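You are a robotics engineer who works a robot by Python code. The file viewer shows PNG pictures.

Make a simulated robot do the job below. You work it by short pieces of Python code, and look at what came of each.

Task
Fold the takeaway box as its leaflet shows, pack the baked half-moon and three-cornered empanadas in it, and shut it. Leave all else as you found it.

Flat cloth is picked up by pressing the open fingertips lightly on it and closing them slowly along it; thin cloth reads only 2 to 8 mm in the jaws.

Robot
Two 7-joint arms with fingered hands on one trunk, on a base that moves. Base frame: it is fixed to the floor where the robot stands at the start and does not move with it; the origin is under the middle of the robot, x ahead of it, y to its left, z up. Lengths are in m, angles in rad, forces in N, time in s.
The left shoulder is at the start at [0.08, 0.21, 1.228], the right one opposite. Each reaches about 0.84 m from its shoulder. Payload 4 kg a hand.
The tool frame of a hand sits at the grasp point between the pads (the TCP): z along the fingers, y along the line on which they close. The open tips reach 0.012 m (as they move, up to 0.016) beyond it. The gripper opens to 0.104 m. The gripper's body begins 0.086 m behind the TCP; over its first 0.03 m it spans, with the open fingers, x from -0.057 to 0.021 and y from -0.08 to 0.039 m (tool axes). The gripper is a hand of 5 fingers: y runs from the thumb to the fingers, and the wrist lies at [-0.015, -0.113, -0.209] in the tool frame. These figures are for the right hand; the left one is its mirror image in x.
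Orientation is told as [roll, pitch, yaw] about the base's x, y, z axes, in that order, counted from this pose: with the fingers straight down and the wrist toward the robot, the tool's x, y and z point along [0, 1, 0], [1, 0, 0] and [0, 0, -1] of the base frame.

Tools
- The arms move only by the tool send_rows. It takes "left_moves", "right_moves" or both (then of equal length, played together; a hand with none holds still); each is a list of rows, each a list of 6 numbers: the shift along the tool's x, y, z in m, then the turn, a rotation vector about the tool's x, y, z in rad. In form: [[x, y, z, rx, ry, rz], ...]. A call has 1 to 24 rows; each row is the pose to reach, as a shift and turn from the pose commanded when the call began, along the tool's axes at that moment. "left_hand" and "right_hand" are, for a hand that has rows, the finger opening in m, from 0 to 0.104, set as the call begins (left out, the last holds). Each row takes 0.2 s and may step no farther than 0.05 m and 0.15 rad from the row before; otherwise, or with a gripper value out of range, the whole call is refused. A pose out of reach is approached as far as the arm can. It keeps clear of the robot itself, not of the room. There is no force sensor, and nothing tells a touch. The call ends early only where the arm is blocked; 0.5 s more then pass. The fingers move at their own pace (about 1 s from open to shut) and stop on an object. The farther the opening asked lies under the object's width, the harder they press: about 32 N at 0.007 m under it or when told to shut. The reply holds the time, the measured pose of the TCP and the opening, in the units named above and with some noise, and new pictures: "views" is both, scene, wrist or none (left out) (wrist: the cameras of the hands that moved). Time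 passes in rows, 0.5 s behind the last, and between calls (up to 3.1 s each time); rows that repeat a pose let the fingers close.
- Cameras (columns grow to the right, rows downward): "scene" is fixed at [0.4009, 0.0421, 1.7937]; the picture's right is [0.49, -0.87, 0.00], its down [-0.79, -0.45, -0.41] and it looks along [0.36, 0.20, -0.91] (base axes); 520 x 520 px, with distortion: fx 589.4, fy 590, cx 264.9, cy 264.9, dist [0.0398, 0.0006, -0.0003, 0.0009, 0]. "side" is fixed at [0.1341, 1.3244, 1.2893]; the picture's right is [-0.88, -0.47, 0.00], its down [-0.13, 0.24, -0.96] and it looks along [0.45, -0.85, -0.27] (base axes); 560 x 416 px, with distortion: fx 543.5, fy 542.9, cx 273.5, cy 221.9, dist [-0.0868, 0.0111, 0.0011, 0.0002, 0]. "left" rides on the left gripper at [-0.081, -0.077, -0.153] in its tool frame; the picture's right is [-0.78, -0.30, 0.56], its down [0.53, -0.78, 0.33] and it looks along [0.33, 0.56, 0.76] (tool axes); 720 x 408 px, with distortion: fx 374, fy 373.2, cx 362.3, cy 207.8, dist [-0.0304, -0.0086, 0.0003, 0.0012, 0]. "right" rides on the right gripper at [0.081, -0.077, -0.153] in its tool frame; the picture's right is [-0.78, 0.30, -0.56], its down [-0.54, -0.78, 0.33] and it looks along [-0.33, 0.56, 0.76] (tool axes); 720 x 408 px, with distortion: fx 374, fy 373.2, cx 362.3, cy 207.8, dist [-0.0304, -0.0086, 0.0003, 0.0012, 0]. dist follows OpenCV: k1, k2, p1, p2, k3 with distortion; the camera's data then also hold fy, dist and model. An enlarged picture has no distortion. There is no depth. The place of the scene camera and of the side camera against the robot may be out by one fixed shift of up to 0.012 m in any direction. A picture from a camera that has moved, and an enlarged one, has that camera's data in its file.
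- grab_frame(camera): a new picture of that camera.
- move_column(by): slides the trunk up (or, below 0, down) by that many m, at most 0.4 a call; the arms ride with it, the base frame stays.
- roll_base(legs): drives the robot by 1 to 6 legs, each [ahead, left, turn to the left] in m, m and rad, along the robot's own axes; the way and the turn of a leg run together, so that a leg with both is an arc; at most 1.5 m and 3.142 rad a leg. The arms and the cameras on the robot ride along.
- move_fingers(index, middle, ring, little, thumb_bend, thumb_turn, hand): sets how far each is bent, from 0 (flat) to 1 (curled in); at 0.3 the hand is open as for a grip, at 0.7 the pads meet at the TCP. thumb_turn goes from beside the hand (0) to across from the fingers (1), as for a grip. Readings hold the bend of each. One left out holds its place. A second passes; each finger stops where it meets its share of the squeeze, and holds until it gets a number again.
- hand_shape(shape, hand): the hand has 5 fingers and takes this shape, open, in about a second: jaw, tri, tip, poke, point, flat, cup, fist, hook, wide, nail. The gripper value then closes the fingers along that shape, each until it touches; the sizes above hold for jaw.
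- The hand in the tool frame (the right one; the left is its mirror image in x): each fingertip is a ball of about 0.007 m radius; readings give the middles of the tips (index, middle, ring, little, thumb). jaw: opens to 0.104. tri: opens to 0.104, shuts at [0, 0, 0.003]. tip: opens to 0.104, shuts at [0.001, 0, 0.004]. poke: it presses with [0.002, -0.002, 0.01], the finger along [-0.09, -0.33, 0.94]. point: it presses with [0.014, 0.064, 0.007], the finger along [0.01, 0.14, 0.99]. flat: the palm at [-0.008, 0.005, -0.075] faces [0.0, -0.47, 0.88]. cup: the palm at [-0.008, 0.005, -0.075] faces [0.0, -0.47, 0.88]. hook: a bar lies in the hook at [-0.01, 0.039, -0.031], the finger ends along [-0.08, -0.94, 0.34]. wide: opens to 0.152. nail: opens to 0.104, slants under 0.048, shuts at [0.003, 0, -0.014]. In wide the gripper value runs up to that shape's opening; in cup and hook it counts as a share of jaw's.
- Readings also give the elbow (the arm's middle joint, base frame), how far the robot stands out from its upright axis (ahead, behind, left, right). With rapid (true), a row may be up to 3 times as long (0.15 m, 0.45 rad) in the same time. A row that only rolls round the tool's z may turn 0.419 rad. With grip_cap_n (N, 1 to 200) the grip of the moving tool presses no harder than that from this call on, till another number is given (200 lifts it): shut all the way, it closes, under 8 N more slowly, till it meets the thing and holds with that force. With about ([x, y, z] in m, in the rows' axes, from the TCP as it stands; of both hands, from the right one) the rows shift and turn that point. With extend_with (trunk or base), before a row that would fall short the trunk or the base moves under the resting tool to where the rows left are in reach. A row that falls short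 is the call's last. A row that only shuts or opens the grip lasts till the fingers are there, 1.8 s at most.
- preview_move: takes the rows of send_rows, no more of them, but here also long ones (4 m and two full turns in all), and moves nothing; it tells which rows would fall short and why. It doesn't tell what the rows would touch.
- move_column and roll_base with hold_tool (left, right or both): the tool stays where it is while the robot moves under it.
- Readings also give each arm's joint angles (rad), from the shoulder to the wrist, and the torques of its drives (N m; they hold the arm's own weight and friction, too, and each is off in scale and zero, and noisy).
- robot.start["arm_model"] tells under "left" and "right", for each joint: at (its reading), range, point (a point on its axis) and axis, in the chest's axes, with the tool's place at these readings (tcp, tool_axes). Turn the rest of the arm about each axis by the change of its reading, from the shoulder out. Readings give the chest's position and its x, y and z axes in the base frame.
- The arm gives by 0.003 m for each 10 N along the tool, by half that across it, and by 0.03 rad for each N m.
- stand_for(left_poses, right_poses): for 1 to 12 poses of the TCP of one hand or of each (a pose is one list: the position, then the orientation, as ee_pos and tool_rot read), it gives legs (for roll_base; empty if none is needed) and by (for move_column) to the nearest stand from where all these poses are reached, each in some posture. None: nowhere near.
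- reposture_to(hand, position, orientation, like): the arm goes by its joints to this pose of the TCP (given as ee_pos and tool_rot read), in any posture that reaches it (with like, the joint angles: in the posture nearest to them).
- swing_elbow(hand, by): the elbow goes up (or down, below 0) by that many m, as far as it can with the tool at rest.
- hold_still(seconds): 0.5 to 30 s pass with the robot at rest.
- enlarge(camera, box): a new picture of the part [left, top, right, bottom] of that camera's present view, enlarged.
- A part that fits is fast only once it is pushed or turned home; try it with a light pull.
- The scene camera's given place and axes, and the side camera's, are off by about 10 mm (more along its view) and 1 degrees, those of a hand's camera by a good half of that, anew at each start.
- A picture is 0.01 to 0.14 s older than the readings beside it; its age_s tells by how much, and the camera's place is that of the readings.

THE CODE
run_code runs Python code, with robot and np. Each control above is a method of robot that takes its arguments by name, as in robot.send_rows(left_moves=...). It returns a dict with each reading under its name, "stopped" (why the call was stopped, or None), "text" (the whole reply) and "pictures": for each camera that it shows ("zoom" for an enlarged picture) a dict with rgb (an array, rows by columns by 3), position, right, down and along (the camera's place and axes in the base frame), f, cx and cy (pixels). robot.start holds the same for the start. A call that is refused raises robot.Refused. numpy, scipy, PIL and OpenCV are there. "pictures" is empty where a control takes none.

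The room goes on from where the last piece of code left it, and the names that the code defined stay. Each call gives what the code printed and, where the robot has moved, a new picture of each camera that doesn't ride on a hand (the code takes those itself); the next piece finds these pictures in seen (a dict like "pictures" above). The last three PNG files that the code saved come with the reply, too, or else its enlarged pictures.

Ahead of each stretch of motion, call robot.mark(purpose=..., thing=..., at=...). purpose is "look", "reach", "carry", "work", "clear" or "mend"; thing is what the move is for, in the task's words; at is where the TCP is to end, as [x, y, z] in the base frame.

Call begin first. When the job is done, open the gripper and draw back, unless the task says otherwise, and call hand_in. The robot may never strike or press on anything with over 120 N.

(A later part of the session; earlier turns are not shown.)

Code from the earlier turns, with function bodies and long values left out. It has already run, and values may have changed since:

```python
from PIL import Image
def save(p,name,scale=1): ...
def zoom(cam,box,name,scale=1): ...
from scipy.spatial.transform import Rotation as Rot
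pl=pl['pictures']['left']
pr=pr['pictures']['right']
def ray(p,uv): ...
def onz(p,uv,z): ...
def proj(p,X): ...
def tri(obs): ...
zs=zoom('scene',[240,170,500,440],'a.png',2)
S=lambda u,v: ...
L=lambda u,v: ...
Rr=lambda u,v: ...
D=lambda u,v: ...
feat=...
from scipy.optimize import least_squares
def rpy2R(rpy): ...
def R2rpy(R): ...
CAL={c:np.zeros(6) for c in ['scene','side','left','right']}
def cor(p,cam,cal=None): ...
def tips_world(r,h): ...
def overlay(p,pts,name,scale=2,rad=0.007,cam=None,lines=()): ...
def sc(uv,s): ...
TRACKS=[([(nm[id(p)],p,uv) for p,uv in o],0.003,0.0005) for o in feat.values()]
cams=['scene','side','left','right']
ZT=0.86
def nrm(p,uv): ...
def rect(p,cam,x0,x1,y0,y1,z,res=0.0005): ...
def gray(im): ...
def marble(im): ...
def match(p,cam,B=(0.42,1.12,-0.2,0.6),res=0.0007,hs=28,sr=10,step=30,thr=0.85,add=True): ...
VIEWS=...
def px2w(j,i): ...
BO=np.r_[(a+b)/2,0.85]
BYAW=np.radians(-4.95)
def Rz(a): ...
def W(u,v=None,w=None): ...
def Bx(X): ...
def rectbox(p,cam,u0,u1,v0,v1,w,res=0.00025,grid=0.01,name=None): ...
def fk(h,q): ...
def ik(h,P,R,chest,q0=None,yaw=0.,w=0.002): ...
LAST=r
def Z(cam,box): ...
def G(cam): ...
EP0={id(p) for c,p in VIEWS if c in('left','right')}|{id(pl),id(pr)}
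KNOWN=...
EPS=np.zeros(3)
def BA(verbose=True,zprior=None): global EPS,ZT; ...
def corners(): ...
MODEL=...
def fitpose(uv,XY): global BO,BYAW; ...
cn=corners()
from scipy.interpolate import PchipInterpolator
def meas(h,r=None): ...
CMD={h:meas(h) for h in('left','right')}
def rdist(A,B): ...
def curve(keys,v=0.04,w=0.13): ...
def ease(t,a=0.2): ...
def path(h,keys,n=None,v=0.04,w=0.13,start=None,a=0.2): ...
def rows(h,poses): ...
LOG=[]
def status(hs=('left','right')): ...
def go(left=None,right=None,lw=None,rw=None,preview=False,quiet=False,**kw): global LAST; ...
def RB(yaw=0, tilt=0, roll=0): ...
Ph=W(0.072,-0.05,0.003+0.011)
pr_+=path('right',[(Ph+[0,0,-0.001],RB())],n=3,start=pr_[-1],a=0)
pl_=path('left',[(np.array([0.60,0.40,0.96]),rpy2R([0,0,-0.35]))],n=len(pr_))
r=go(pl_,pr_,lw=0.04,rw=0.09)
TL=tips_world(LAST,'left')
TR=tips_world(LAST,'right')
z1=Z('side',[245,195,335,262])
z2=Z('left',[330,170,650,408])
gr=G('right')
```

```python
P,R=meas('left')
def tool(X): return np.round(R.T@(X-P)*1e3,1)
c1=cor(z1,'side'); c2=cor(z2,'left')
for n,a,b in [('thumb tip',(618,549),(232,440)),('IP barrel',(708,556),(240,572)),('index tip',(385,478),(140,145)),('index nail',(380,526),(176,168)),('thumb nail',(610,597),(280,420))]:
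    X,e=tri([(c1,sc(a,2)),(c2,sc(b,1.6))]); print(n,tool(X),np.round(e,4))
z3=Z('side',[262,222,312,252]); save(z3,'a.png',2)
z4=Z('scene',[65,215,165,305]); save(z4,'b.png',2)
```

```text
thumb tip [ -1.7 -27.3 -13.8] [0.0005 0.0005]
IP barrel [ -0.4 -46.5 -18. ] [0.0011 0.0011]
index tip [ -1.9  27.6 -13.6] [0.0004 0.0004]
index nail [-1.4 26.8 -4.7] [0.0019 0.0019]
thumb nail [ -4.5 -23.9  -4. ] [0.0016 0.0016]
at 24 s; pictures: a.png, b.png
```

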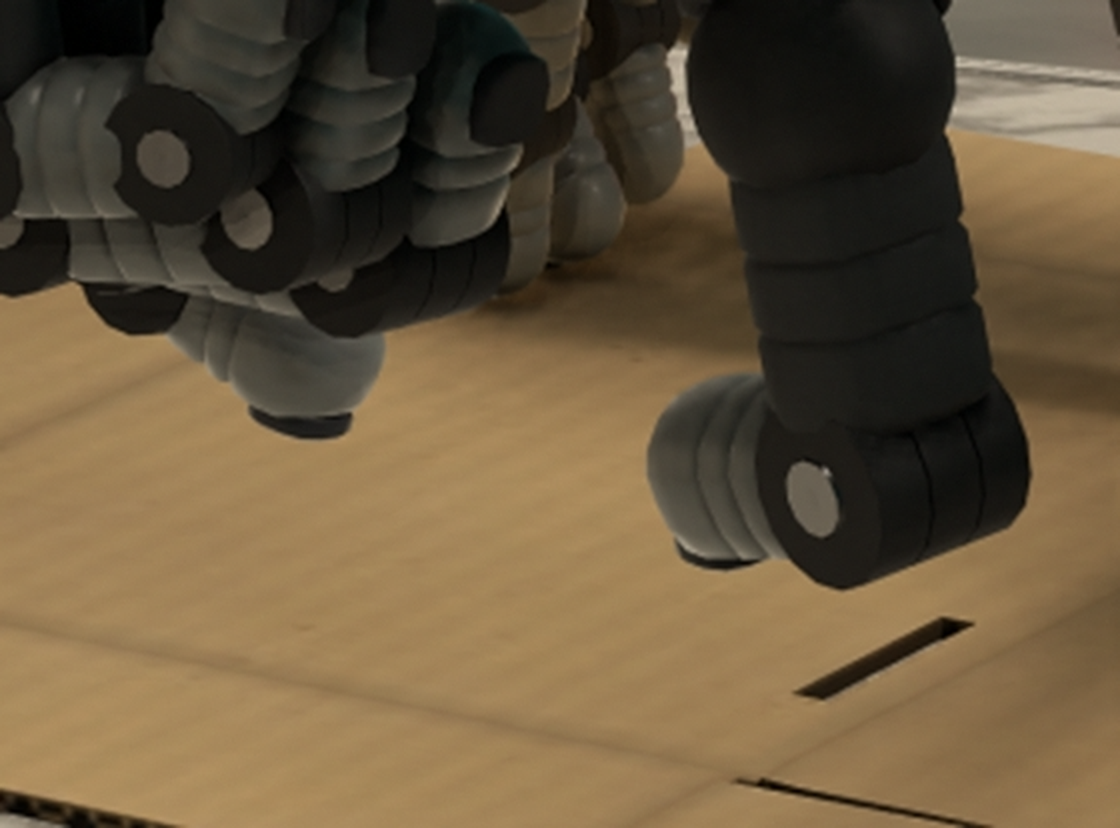

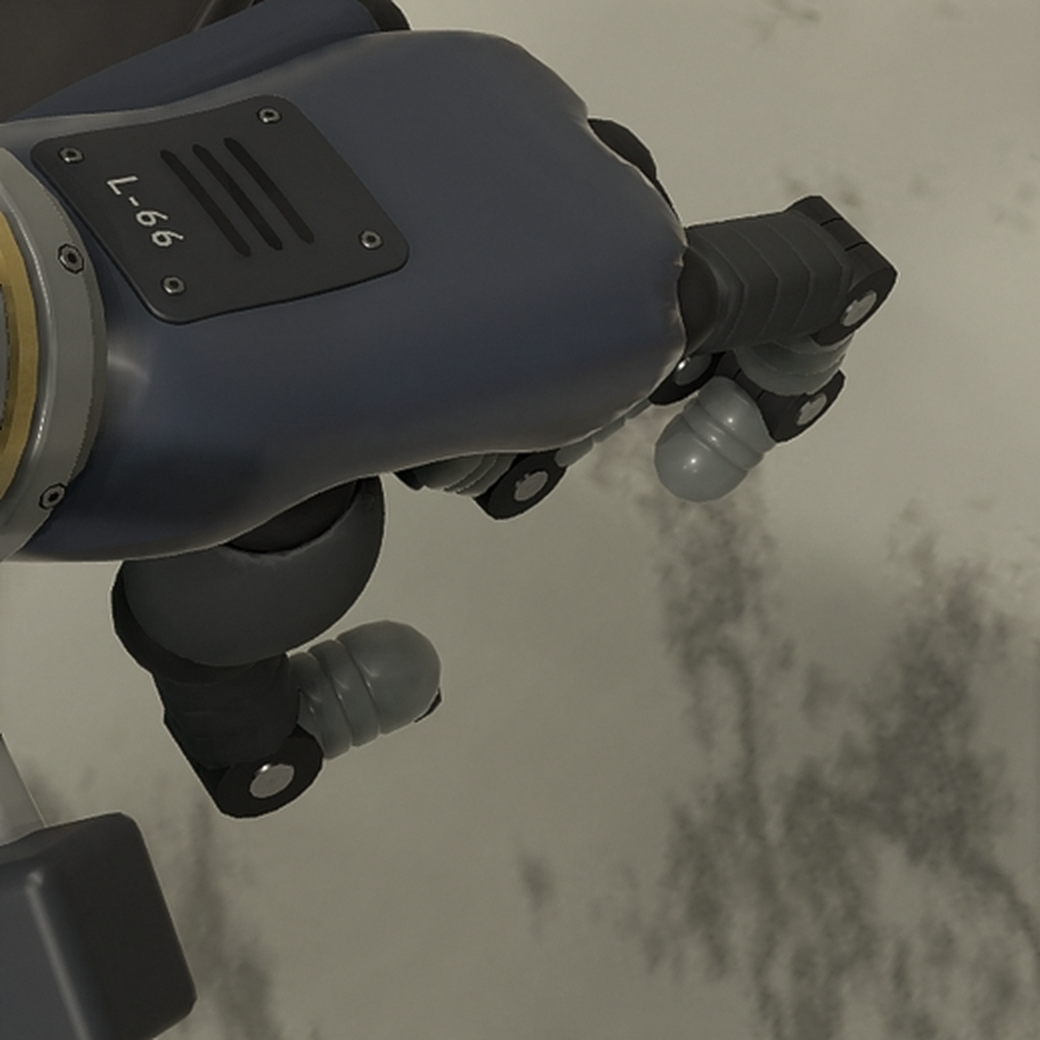

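```python
for b in ([340,130,640,300],[440,0,720,160],[400,200,720,400]): match(Z('left',b),'left')
KNOWN+=[('side',z1,sc((618,549),2),TL[4],.0008,1),('side',z1,sc((385,478),2),TL[0],.0008,1),('left',z2,sc((232,440),1.6),TL[4],.0006,1),('left',z2,sc((140,145),1.6),TL[0],.0005,1),('scene',z4,sc((698,457),2),TL[0],.0008,1),('scene',z4,sc((390,672),2),TL[4],.0008,1)]
BA(); cn=corners(); fitpose([MODEL[k] for k in cn],[cn[k] for k in cn])
hb=Bx(CMD['right'][0]); print(hb)
P1=CMD['right'][0]+[0,0,-0.0025]; R1=CMD['right'][1]; y0=BYAW
BO=np.array([0.555,0.155,ZT]); BYAW=0.
P2=W(hb); P2[2]=P1[2]; R2=Rz(-y0)@R1
pr_=[(P1,R1)]*2+path('right',[(P2,R2)],n=11,start=(P1,R1),a=.25)
THN=np.array([-0.0007,-0.0281,-0.0148]); IXN=np.array([-0.0022,0.0274,-0.0139])
def at(X,R,off): return (np.array(X)-R@np.array(off),R)
RL=RB(-90,6)
k=at(W(0.072,0.162,0.030),RL,THN)
pl_=path('left',[(k[0]+[0,0.04,0.04],RB(-65,4)),k],n=len(pr_))
go(pl_,pr_,preview=True)
robot.mark(purpose='carry',thing='takeaway box',at=[float(x) for x in P2])
r=go(pl_,pr_)
```

```text
left 12 shift mm [ 1.1577 -0.6437  0.    ] [0.1847 0.1187 0.    ]
left 8 shift mm [ 0.6898 -0.646   0.    ] [0.0976 0.1572 0.    ]
left 6 shift mm [ 1.0136 -0.5249  0.    ] [0.0281 0.0639 0.    ]
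scene [ 0.0131  0.0081 -0.0146 -0.0111  0.0012 -0.0125]
side [ 0.0086  0.0013  0.0104  0.0046 -0.0058  0.0017]
left [ 0.0007  0.0002  0.009  -0.0051 -0.0051  0.0054]
right [-0.0001  0.0036 -0.0071 -0.0065 -0.0008  0.0049]
ZT 0.8496504295337609 +- 0.000515852297994085 EPS [ 0.0017 -0.0006 -0.0001] rms 0.3369195324884784 known [0.6 1.5 0.9 0.7 1.5 1.2 0.9 1.2 1.2 0.7 0.9 0.1 1.7 2.  0.6 0.5 2.1 0.5 0.8 1.1 1.7 1.3 0.3 2.4]
box [0.687  0.058  0.8497] -5.05673160605825 res mm [1.3 0.7 0.7 0.5 1.4 0.8]
[ 0.0717 -0.0513  0.013 ]
13 rows: every row is in reach
left fingertips at the last pose, as now bent (base frame): [[0.626, 0.262, 0.885], [0.637, 0.296, 0.914], [0.653, 0.3, 0.923], [0.664, 0.302, 0.929], [0.627, 0.317, 0.88]]
right fingertips at the last pose, as now bent (base frame): [[0.678, 0.11, 0.856], [0.678, 0.093, 0.856], [0.678, 0.077, 0.86], [0.678, 0.061, 0.876], [0.573, 0.104, 0.857]]
left box [ 75.  133.9  19.3] dev mm [2.3 1.4 1.1] rot [-0.001 -0.003  0.003] w 0.0416 tips(box) [[72.8, 108.1, 36.1], [74.2, 163.4, 31.1]] tq [0.01, 10.42, 0.94, 5.76, 1.3, 0.08, 0.01]
right box [ 74.3 -52.4  14.4] dev mm [ 2.6 -1.1  3.9] rot [-0.002 -0.016 -0.007] w 0.0898 tips(box) [[126.1, -46.9, 11.3], [21.5, -52.7, 10.6]] tq [-0.7, 5.31, -0.34, 3.19, 0.6, -0.31, -0.05]
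at 28 s; pictures: scene, side, 067_zoom.png, 068_zoom.png, 069_zoom.png
```

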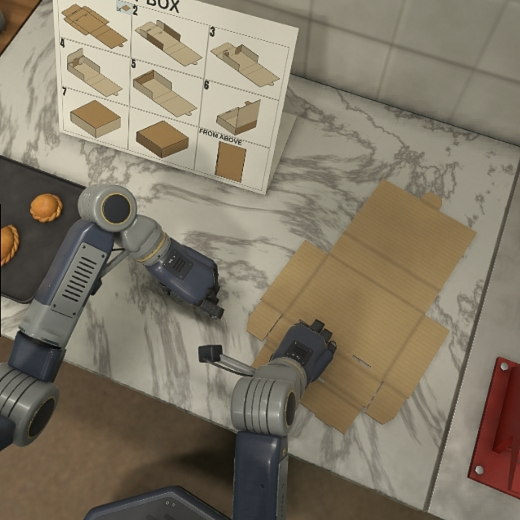

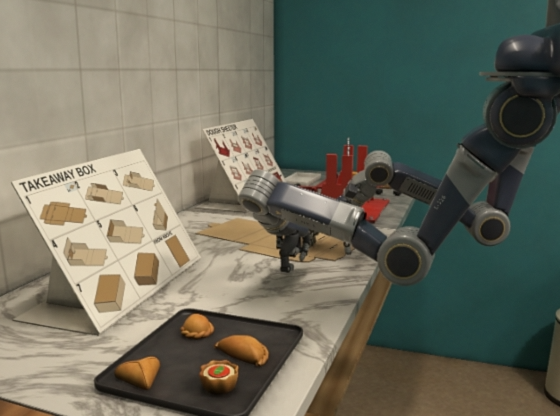

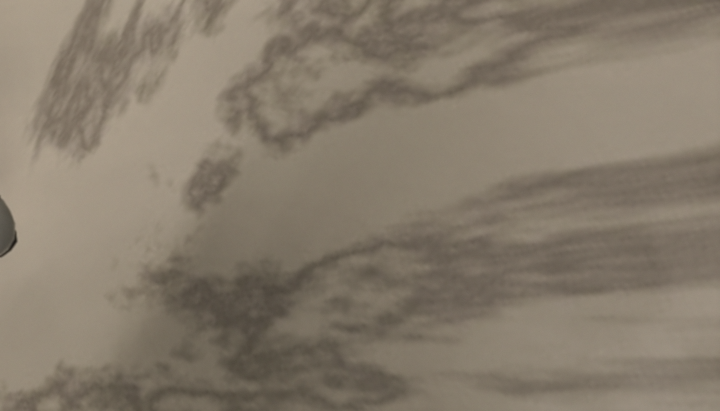

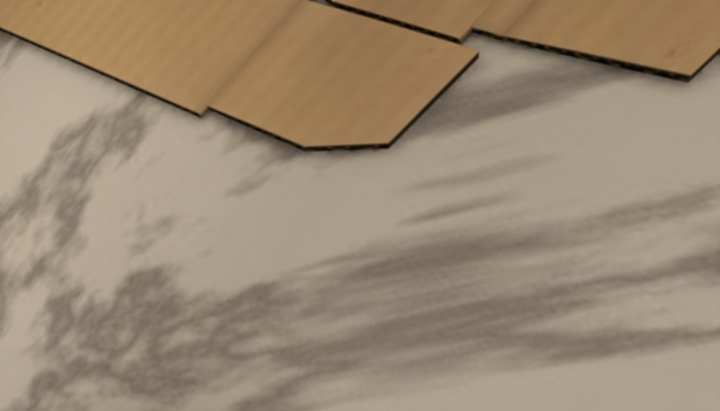

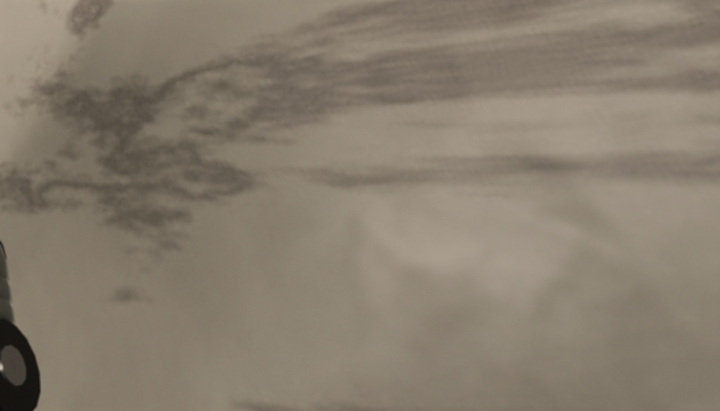

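```python
cn=corners(); fitpose([MODEL[k] for k in cn],[cn[k] for k in cn])
zz=Z('scene',[240,170,500,440])
a=np.asarray(zs['rgb']).astype(float); b=np.asarray(zz['rgb']).astype(float)
Image.fromarray(np.clip(128+2*(b-a),0,255).astype(np.uint8)).resize((1040,1040)).save('a.png')
gr=G('right'); overlay(gr,list(tips_world(LAST,'right')),'b.png',1.5,cam='right')
gl=G('left'); overlay(gl,list(tips_world(LAST,'left')),'c.png',1.5,cam='left')
print(LAST['text'])
```

```text
box [0.687  0.058  0.8497] -5.05673160605825 res mm [1.3 0.7 0.7 0.5 1.4 0.8]
clock: 27.8
left_ee_pos: [0.63, 0.2889, 0.869]
left_tool_rot: [0.003, -0.106, -1.568]
left_width: 0.0416
left_shape: nail
left_bend: [0.64, 0.93, 0.95, 0.96, 0.43, 1.0]
left_fingertips: [[-0.0022, 0.0274, -0.0139], [0.0086, -0.0038, -0.0474], [0.0255, -0.0071, -0.0553], [0.0365, -0.0083, -0.0616], [-0.0007, -0.0281, -0.0148]]
left_joint angles: [0.185, 0.634, -0.096, 1.183, 0.833, -1.805, -1.47]
left_joint torques: [0.01, 10.42, 0.94, 5.76, 1.3, 0.08, 0.01]
left_elbow: [0.3547, 0.3965, 0.9749]
right_ee_pos: [0.6293, 0.1026, 0.8641]
right_tool_rot: [-0.002, -0.016, -0.009]
right_width: 0.0898
right_shape: jaw
right_bend: [0.35, 0.36, 0.35, 0.36, 0.35, 0.98]
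right_fingertips: [[0.006, 0.0517, 0.004], [-0.0109, 0.0515, 0.0045], [-0.0269, 0.0523, 0.0], [-0.0428, 0.0521, -0.0157], [-0.0008, -0.0528, 0.003]]
right_joint angles: [-0.279, 0.33, -0.188, 1.646, -0.236, -1.374, 0.456]
right_joint torques: [-0.7, 5.31, -0.34, 3.19, 0.6, -0.31, -0.05]
right_elbow: [0.272, -0.0356, 0.9383]
left joints allow a turn about the tool's z of: [1.92, -4.712]
right joints allow a turn about the tool's z of: [2.618, -3.316]
trunk travel left (down, up): [-0.603, 0.237]
robot x, y, heading: [0.1169, 0.1541, -0.001]
stands out: [0.587, 0.27, 0.32, 0.29]
chest position: [0.1185, 0.1568, 1.2275]
chest axes: [[1.0, -0.0016, -0.0022], [0.0016, 1.0, -0.0002], [0.0022, 0.0002, 1.0]]
at 28 s; pictures: a.png, b.png, c.png
```

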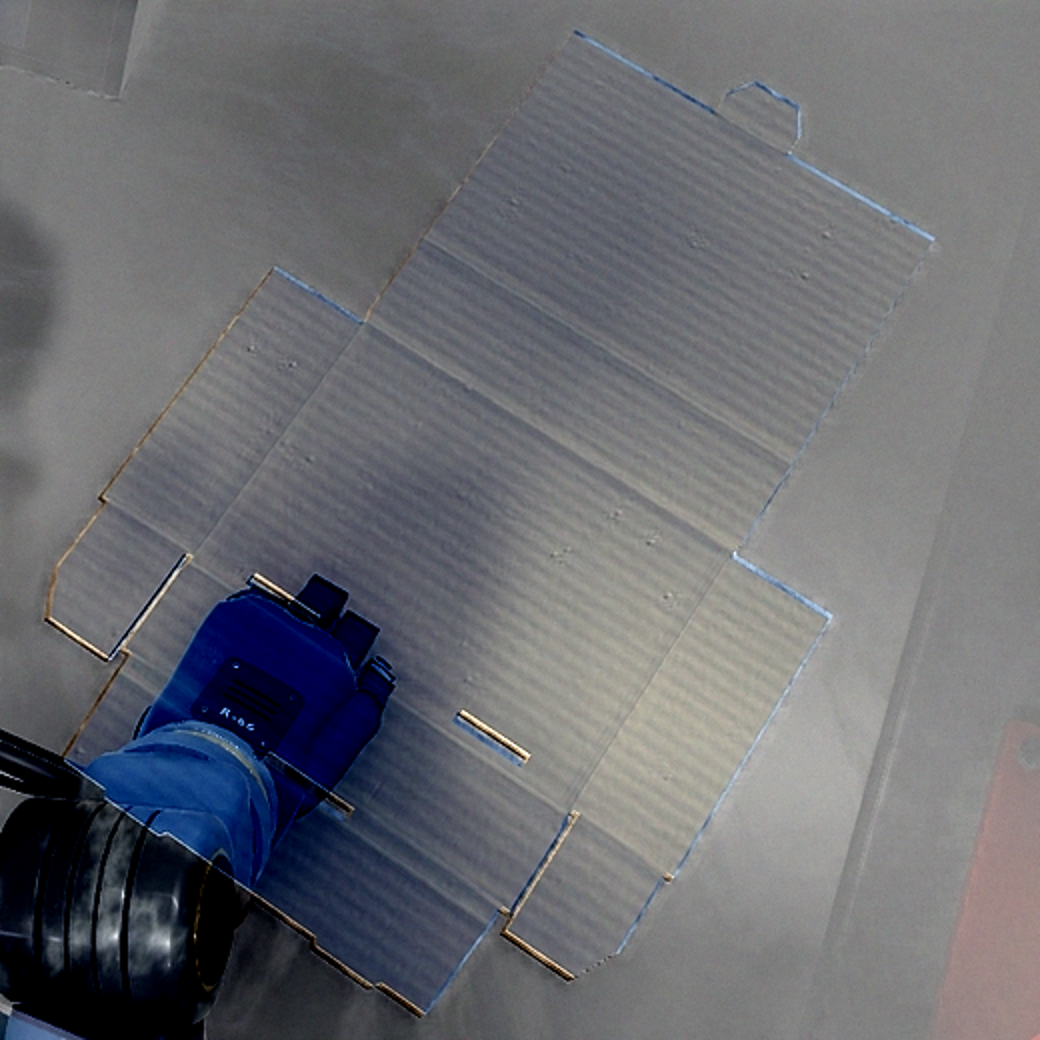

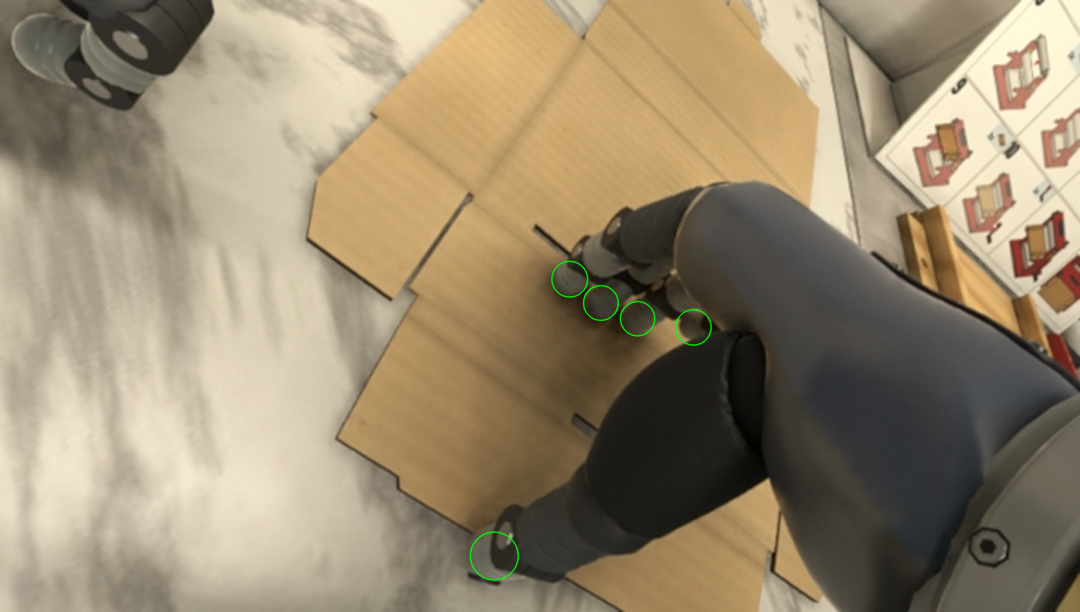

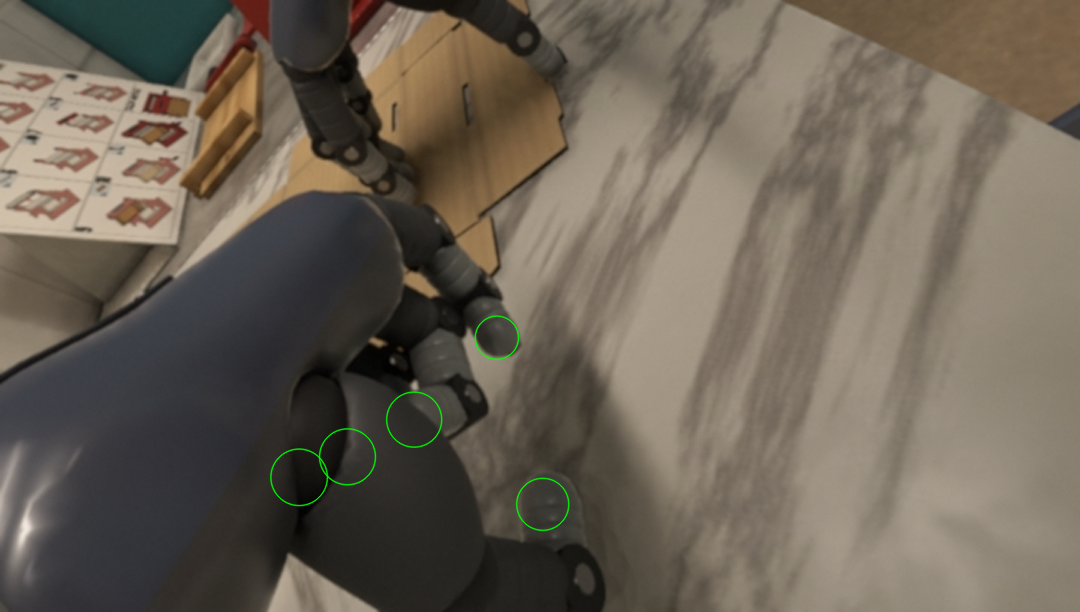

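```python
TH=0.003
mm=lambda a:np.array(a,float)/1e3
def mir(a): a=np.array(a,float); a[:,1]*=-1; return a
PAN={
'base':(None,None,None,[mm([(0,96),(142.5,96),(142.5,-96),(0,-96)]),mm([(7.3,36),(12.3,36),(12.3,70),(7.3,70)]),mm([(7.3,-36),(12.3,-36),(12.3,-70),(7.3,-70)])]),
'sL':('base',(0,.096),(1,0,0),[mm([(2.5,96),(2.5,145),(141,145),(141,96)])]),
'sR':('base',(0,-.096),(-1,0,0),[mir(mm([(2.5,96),(2.5,145),(141,145),(141,96)]))]),
'eL':('sL',(.0025,0),(0,1,0),[mm([(2.5,99.5),(2.5,142),(-36,142),(-56,132),(-56,99.5)])]),
'eR':('sR',(.0025,0),(0,1,0),[mir(mm([(2.5,99.5),(2.5,142),(-36,142),(-56,132),(-56,99.5)]))]),
'front':('base',(0,0),(0,1,0),[mm([(0,97.5),(-48.5,97.5),(-48.5,-97.5),(0,-97.5)])]),
'strip':('front',(-.0485,0),(0,1,0),[mm([(-48.5,93.5),(-58,93.5),(-58,-93.5),(-48.5,-93.5)]),mm([(-50,21),(-55.5,21),(-55.5,-21),(-50,-21)])]),
'inner':('strip',(-.058,0),(0,1,0),[mm([(-58,93.5),(-103.5,90.5),(-103.5,69),(-106.5,67),(-106.5,39.5),(-103.5,37.5),(-103.5,-37.5),(-106.5,-39.5),(-106.5,-67),(-103.5,-69),(-103.5,-90.5),(-58,-93.5)])]),
'back':('base',(.1425,0),(0,-1,0),[mm([(142.5,97.5),(194,97.5),(194,-97.5),(142.5,-97.5)])]),
'lid':('back',(.194,0),(0,-1,0),[mm([(194,97.5),(331.7,97.5),(331.7,-97.5),(194,-97.5)])]),
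'tab':('lid',(.3317,0),(0,-1,0),[mm([(331.7,19.5),(343,19.5),(357.5,12),(357.5,-12),(343,-19.5),(331.7,-19.5)])])}
ANG={k:0. for k in PAN}; HW=TH/2
def panT(k,ang=None):
    ang=ang or ANG; par,p,ax,_=PAN[k]
    if par is None: return np.eye(3),np.zeros(3)
    Rp,tp=panT(par,ang); R=Rot.from_rotvec(np.array(ax)*np.radians(ang[k])).as_matrix(); p=np.r_[p,HW]
    return Rp@R,Rp@(p-R@p)+tp
def pp(k,u,v,w=TH,ang=None):
    R,t=panT(k,ang); return W(R@np.array([u,v,w])+t)
def boxlines(w=TH,only=None):
    L=[]
    for k,(par,p,ax,polys) in PAN.items():
        if only and k not in only: continue
        R,t=panT(k)
        for po in polys:
            q=np.c_[po,np.full(len(po),w)]; q=np.vstack([q,q[:1]]); L.append(W(q@R.T+t))
    return L
def show(cam,box=None,name='a.png',scale=None,lines=True,tips=True,w=TH,only=None):
    p=Z(cam,box) if box else G(cam); scale=scale or (1.5 if cam in('left','right') else 2)
    q=cor(p,cam); T=[X for h in('left','right') for X in tips_world(LAST,h)[[0,4]] if (X-q['position'])@q['along']>0.05] if tips else []
    Ls=[]
    if lines:
        for l in boxlines(w,only):
            for a,b in zip(l[:-1],l[1:]):
                s=np.linspace(a,b,8); d=s-q['position']; ok=(d@q['along'])>0.55*np.linalg.norm(d,axis=1)
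                if ok.sum()>1: Ls.append(s[ok])
    overlay(p,T,name,scale,cam=cam,lines=Ls); p['cam']=cam; p['sc']=scale; return p
def pick(p,u,v): return (cor(p,p['cam']),sc((u,v),p['sc']))
zz['cam']='scene'; zz['sc']=2
pts={'lidL':(575,33),'lidR':(933,240),'sideLback':(274,269),'sideRback':(828,617),'innerR':(424,1015)}
fitpose([MODEL[k] for k in pts],[onz(*pick(zz,*pts[k]),ZT+TH) for k in pts])
show('scene',[240,170,500,440],'a.png'); show('right',[150,0,500,200],'b.png');
```

```text
box [0.6859 0.0586 0.8497] -5.1170087957623265 res mm [0.9 0.8 0.7 0.6 0.9]
at 28 s; pictures: a.png, b.png
```

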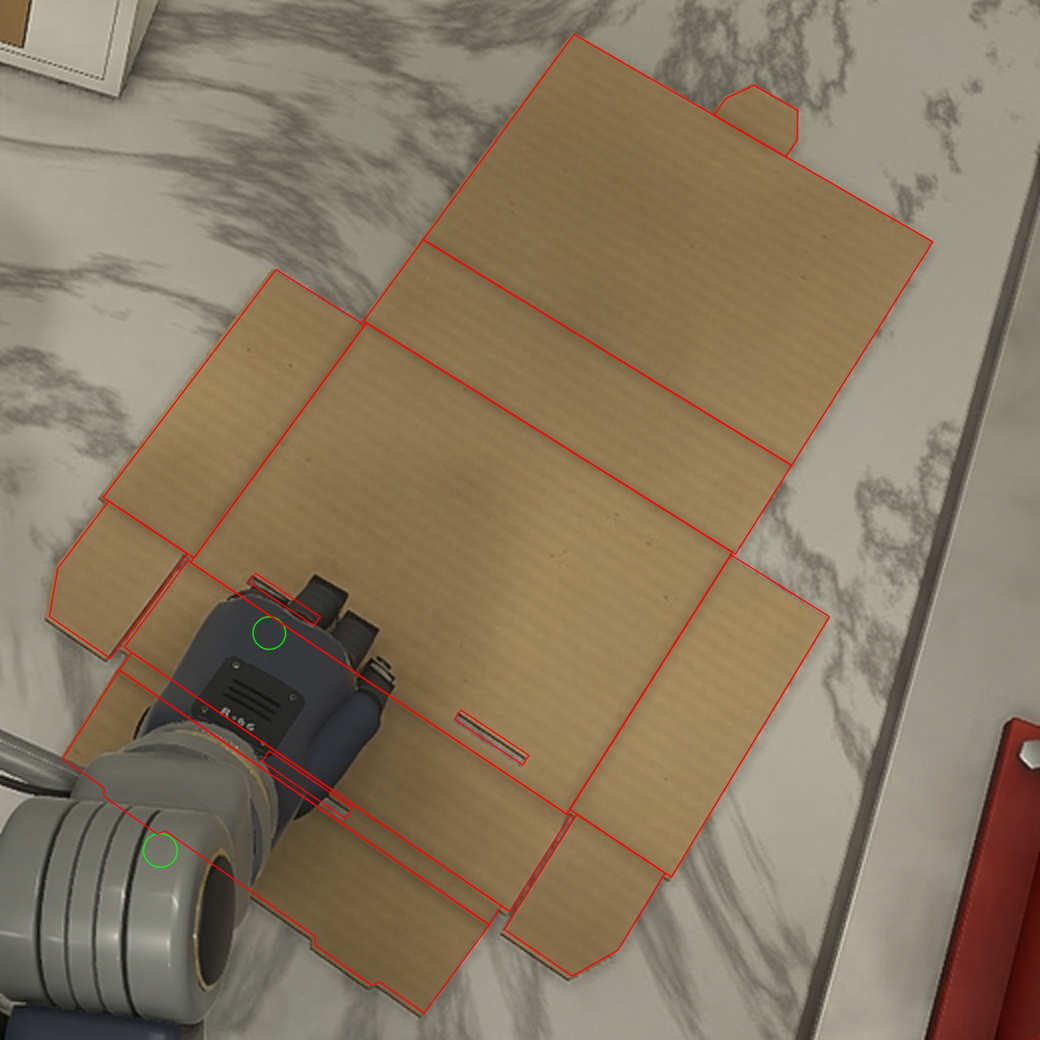

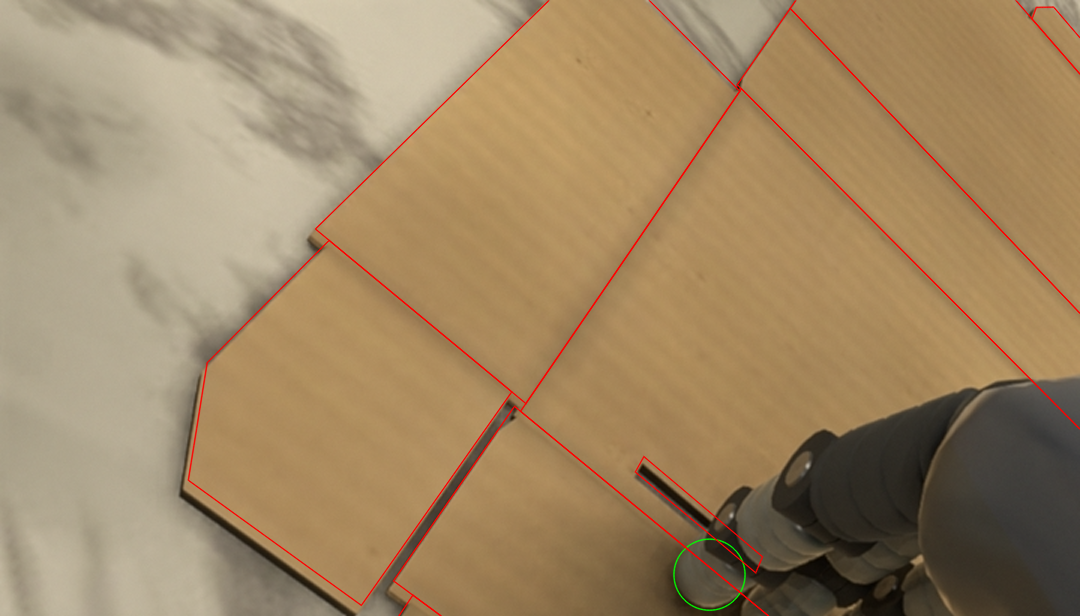

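```python
def resync(h): CMD[h]=(meas(h)[0],CMD[h][1])
resync('left')
Ph=W(0.072,-0.05,0.0143-0.003)
pr_=path('right',[(CMD['right'][0]+[0.01,-0.008,0.025],RB()),(Ph+[-0.008,0.006,0.022],RB()),(Ph,RB())],n=9)
RL=RB(-90,6)
pl_=path('left',[at(W(0.035,0.165,0.024),RL,THN),at(W(0.04,0.158,0.0095),RL,THN)],n=9)
go(pl_,pr_,preview=True)
robot.mark(purpose='reach',thing='left side wall of the takeaway box',at=[float(x) for x in pl_[-1][0]])
r=go(pl_,pr_)
show('left',[260,170,560,408],'a.png'); show('side',[225,205,315,272],'b.png'); show('right',[100,0,400,200],'c.png');
```

```text
9 rows: every row is in reach
left fingertips at the last pose, as now bent (base frame): [[0.732, 0.156, 0.863], [0.746, 0.19, 0.893], [0.762, 0.192, 0.901], [0.773, 0.193, 0.907], [0.738, 0.211, 0.858]]
right fingertips at the last pose, as now bent (base frame): [[0.805, 0.004, 0.857], [0.803, -0.013, 0.857], [0.802, -0.029, 0.861], [0.8, -0.045, 0.877], [0.7, 0.007, 0.858]]
left box [ 39.7 127.9  -4.2] dev mm [-1.1 -0.5 -1.9] rot [-0.001  0.001  0.001] w 0.0411 tips(box) [[37.5, 102.1, 12.6], [38.9, 157.4, 7.6]] tq [-0.18, 15.23, 0.8, 5.25, 1.03, -0.14, -0.01]
right box [ 72.  -48.7  14.8] dev mm [0.2 1.3 3.5] rot [-0.002 -0.01   0.002] w 0.0891 tips(box) [[123.8, -42.6, 11.4], [19.3, -49.6, 11.3]] tq [0.24, 10.83, 0.24, 4.11, -0.09, 0.35, -0.01]
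at 31 s; pictures: scene, side, a.png, b.png, c.png
```

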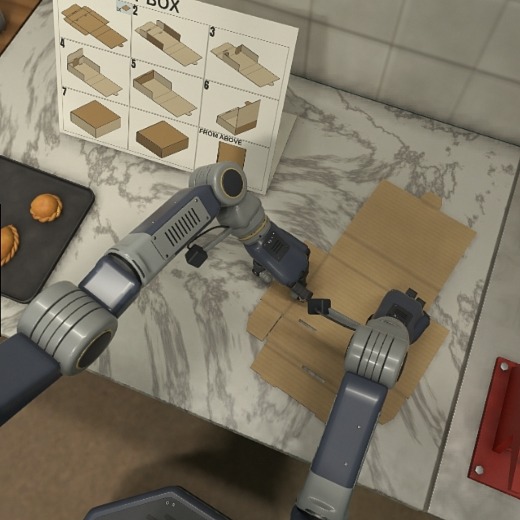

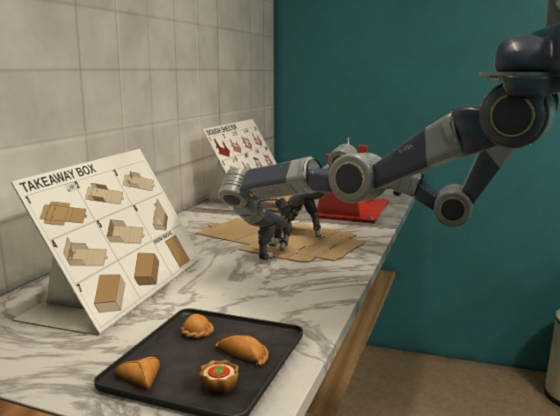

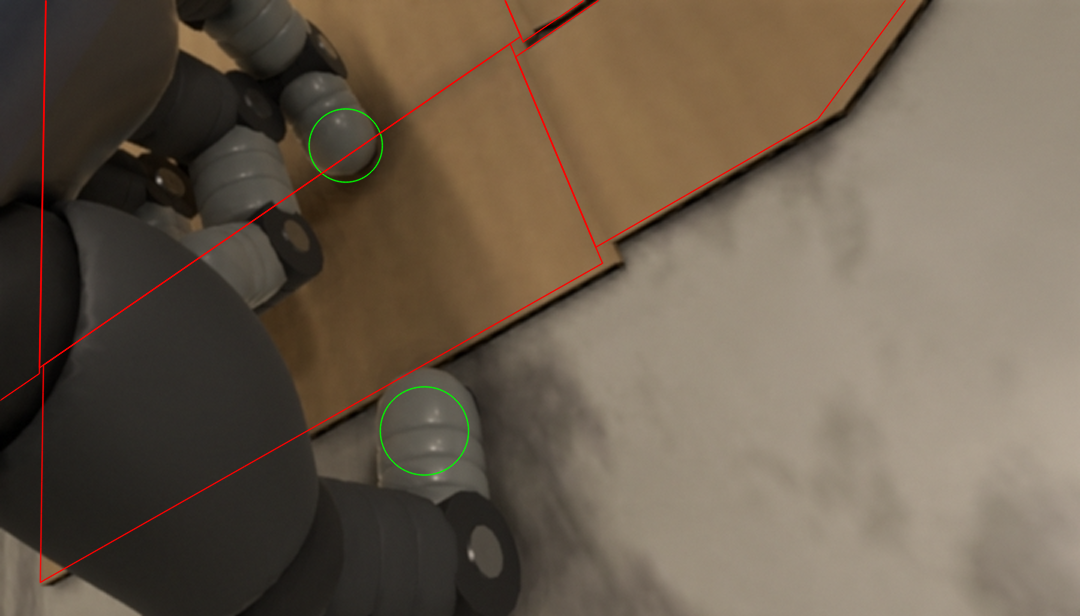

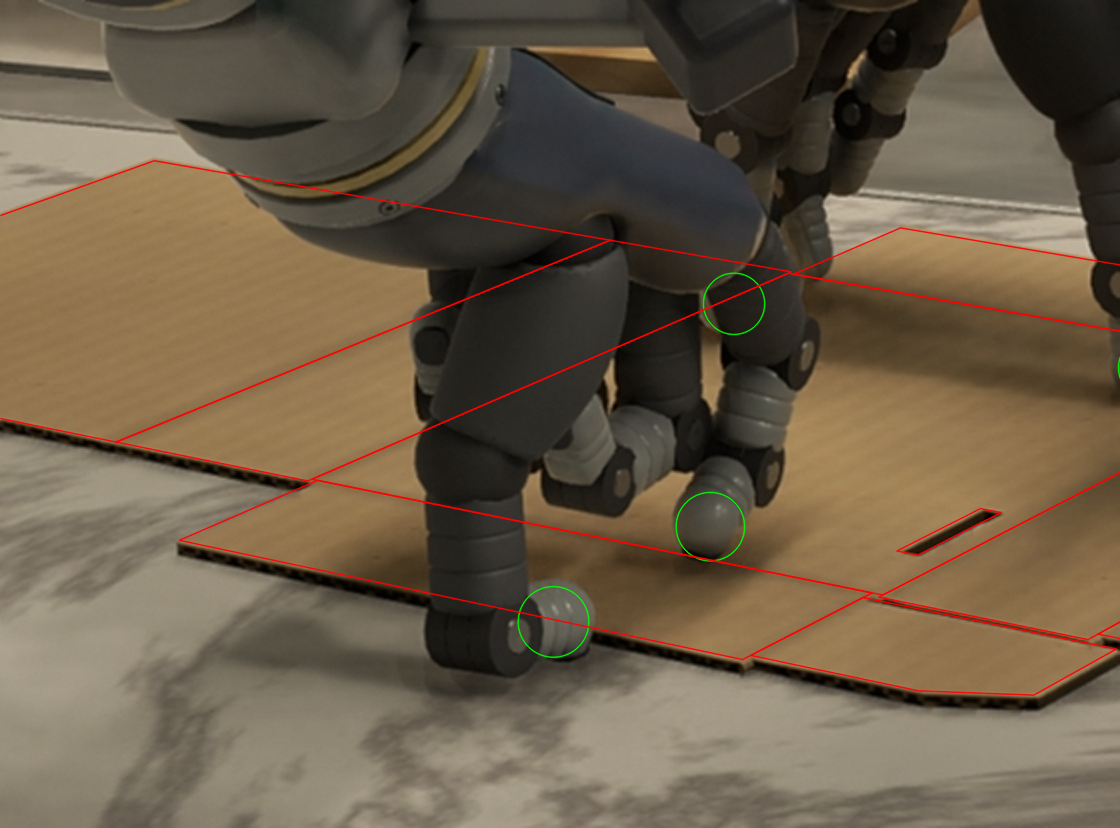

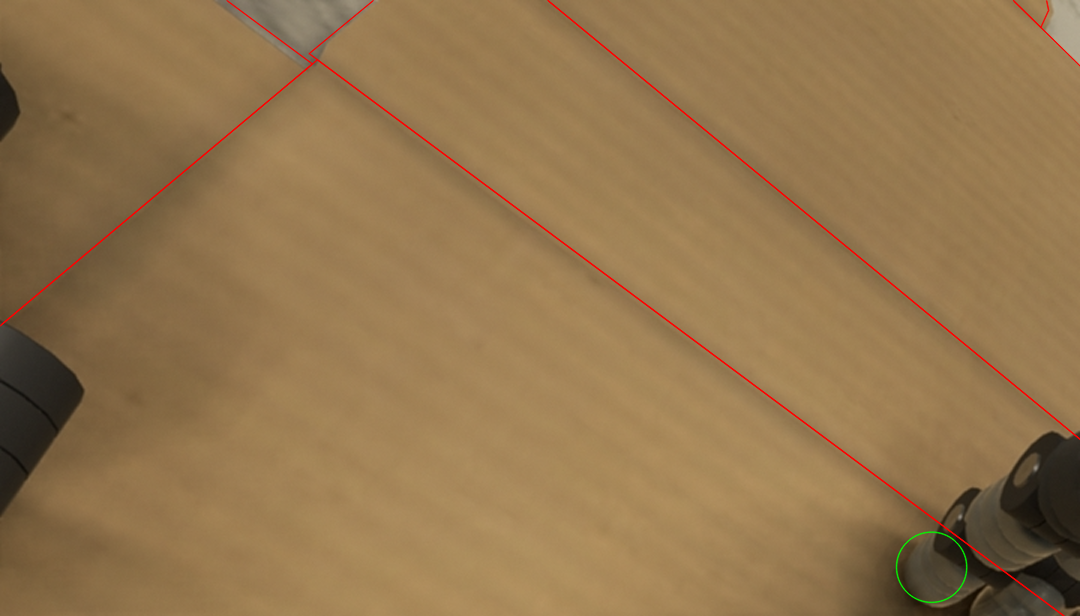

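```python
n0=len(TRACKS)
for b in ([400,150,720,408],[420,0,720,200]):
    match(Z('left',b),'left',B=(0.45,0.8,0.1,0.45),res=0.0004,hs=36,sr=14,step=24,thr=0.8)
print(len(TRACKS)-n0)
BA()
pts={'lidL':(575,33),'lidR':(933,240),'sideLback':(274,269),'sideRback':(828,617),'innerR':(424,1015)}
fitpose([MODEL[k] for k in pts],[onz(*pick(zz,*pts[k]),ZT+TH) for k in pts])
status()
print(LAST['left_fingertips'],LAST['left_bend'],LAST['left_joint angles'],LAST['chest position'])
show('left',[260,170,560,408],'a.png'); z=Z('side',[250,240,290,270]); save(z,'b.png',2)
```

```text
left no match
left no match
0
scene [ 0.0131  0.0081 -0.0146 -0.0111  0.0012 -0.0125]
side [ 0.0086  0.0013  0.0104  0.0046 -0.0058  0.0017]
left [ 0.0007  0.0002  0.009  -0.0051 -0.0051  0.0054]
right [-0.0001  0.0036 -0.0071 -0.0065 -0.0008  0.0049]
ZT 0.8496504295337609 +- 0.000515852297994085 EPS [ 0.0017 -0.0006 -0.0001] rms 0.3369195324884784 known [0.6 1.5 0.9 0.7 1.5 1.2 0.9 1.2 1.2 0.7 0.9 0.1 1.7 2.  0.6 0.5 2.1 0.5 0.8 1.1 1.7 1.3 0.3 2.4]
box [0.6859 0.0586 0.8497] -5.1170087957623265 res mm [0.9 0.8 0.7 0.6 0.9]
left box [ 39.7 127.9  -4.2] dev mm [-1.1 -0.5 -1.9] rot [-0.001  0.001  0.001] w 0.0411 tips(box) [[37.5, 102.1, 12.6], [38.9, 157.4, 7.6]] tq [-0.18, 15.23, 0.8, 5.25, 1.03, -0.14, -0.01]
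right box [ 72.  -48.7  14.8] dev mm [0.2 1.3 3.5] rot [-0.002 -0.01   0.002] w 0.0891 tips(box) [[123.8, -42.6, 11.4], [19.3, -49.6, 11.3]] tq [0.24, 10.83, 0.24, 4.11, -0.09, 0.35, -0.01]
[[-0.0022, 0.0274, -0.0139], [0.0086, -0.0038, -0.0474], [0.0255, -0.0071, -0.0553], [0.0365, -0.0083, -0.0616], [-0.0007, -0.0281, -0.0148]] [0.64, 0.93, 0.95, 0.96, 0.43, 1.0] [-0.08, 1.187, -0.105, 0.141, 0.869, -1.386, -1.733] [0.1202, 0.1574, 1.2274]
at 31 s; pictures: a.png, b.png
```

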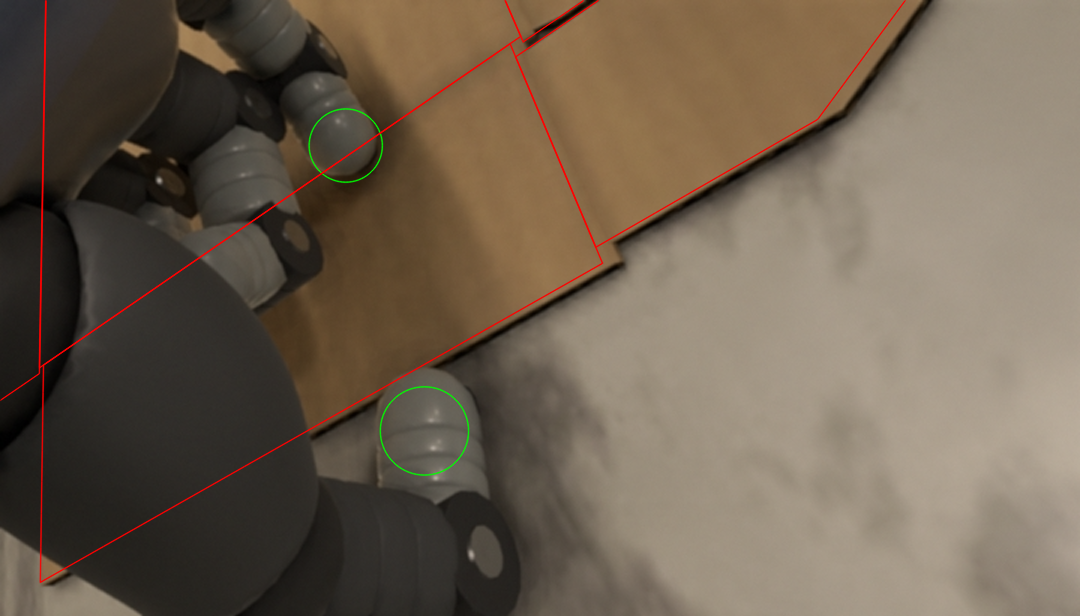

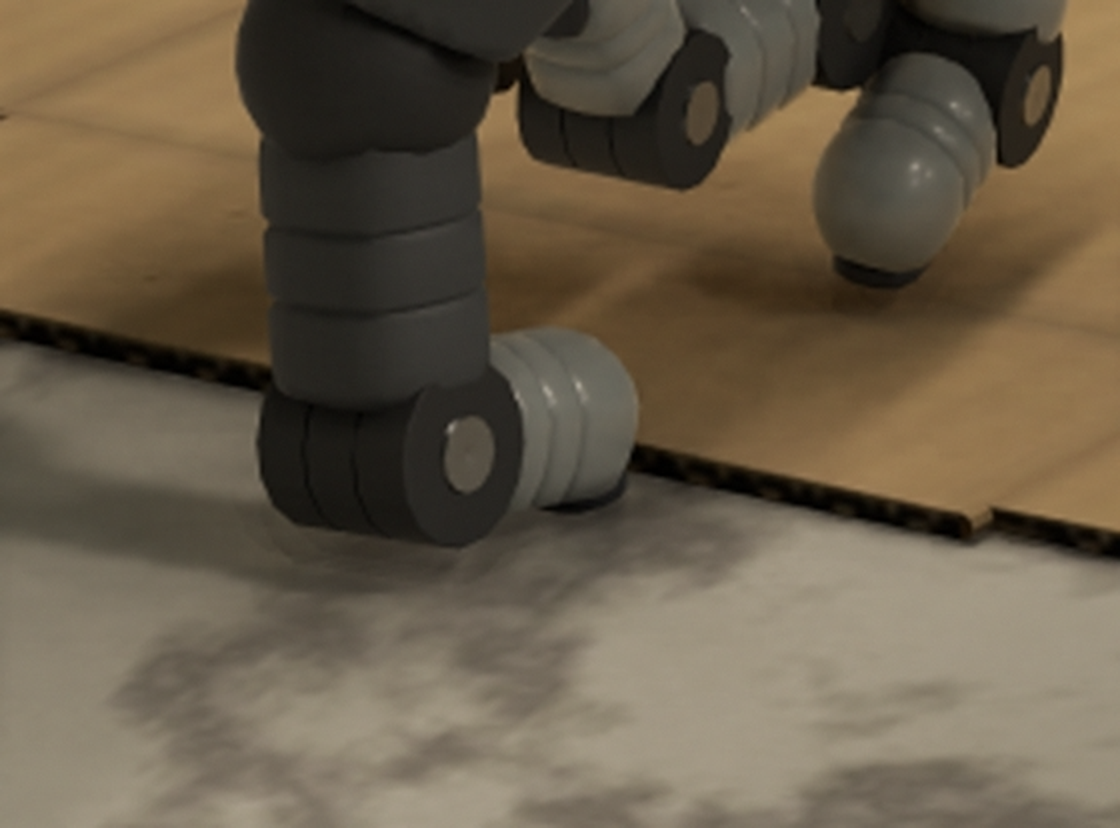

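```python
k=at(W(0.037,0.1485,0.0095),RL,THN)
robot.mark(purpose='work',thing='left side wall of the takeaway box',at=[float(x) for x in k[0]])
r=go(path('left',[k],n=4,a=0))
print(LAST['left_fingertips'],LAST['left_bend'],LAST['left_joint angles'],LAST['chest position'])
show('left',[330,220,560,380],'a.png'); z=Z('side',[250,240,290,270]); save(z,'b.png',2)
```

```text
left box [ 35.4 119.3  -2.7] dev mm [-2.3  0.5 -0.4] rot [-0.001  0.003  0.003] w 0.0413 tips(box) [[33.3, 93.5, 14.1], [32.9, 149.8, 8.9]] tq [-1.51, 15.22, 1.33, 5.54, 1.94, 0.04, -0.04]
right box [ 72.5 -49.1  14.6] dev mm [0.6 0.9 3.3] rot [-0.002 -0.01   0.001] w 0.0903 tips(box) [[124.2, -43.0, 11.2], [19.7, -50.0, 11.1]] tq [-0.65, 10.33, 0.18, 3.55, 0.32, 0.38, 0.02]
[[-0.0022, 0.0274, -0.0139], [0.0086, -0.0038, -0.0474], [0.0255, -0.0071, -0.0553], [0.0365, -0.0083, -0.0616], [-0.0025, -0.0291, -0.0147]] [0.64, 0.93, 0.95, 0.96, 0.42, 1.0] [-0.091, 1.143, -0.108, 0.227, 0.864, -1.401, -1.688] [0.1201, 0.1577, 1.2274]
at 32 s; pictures: scene, side, a.png, b.png
```

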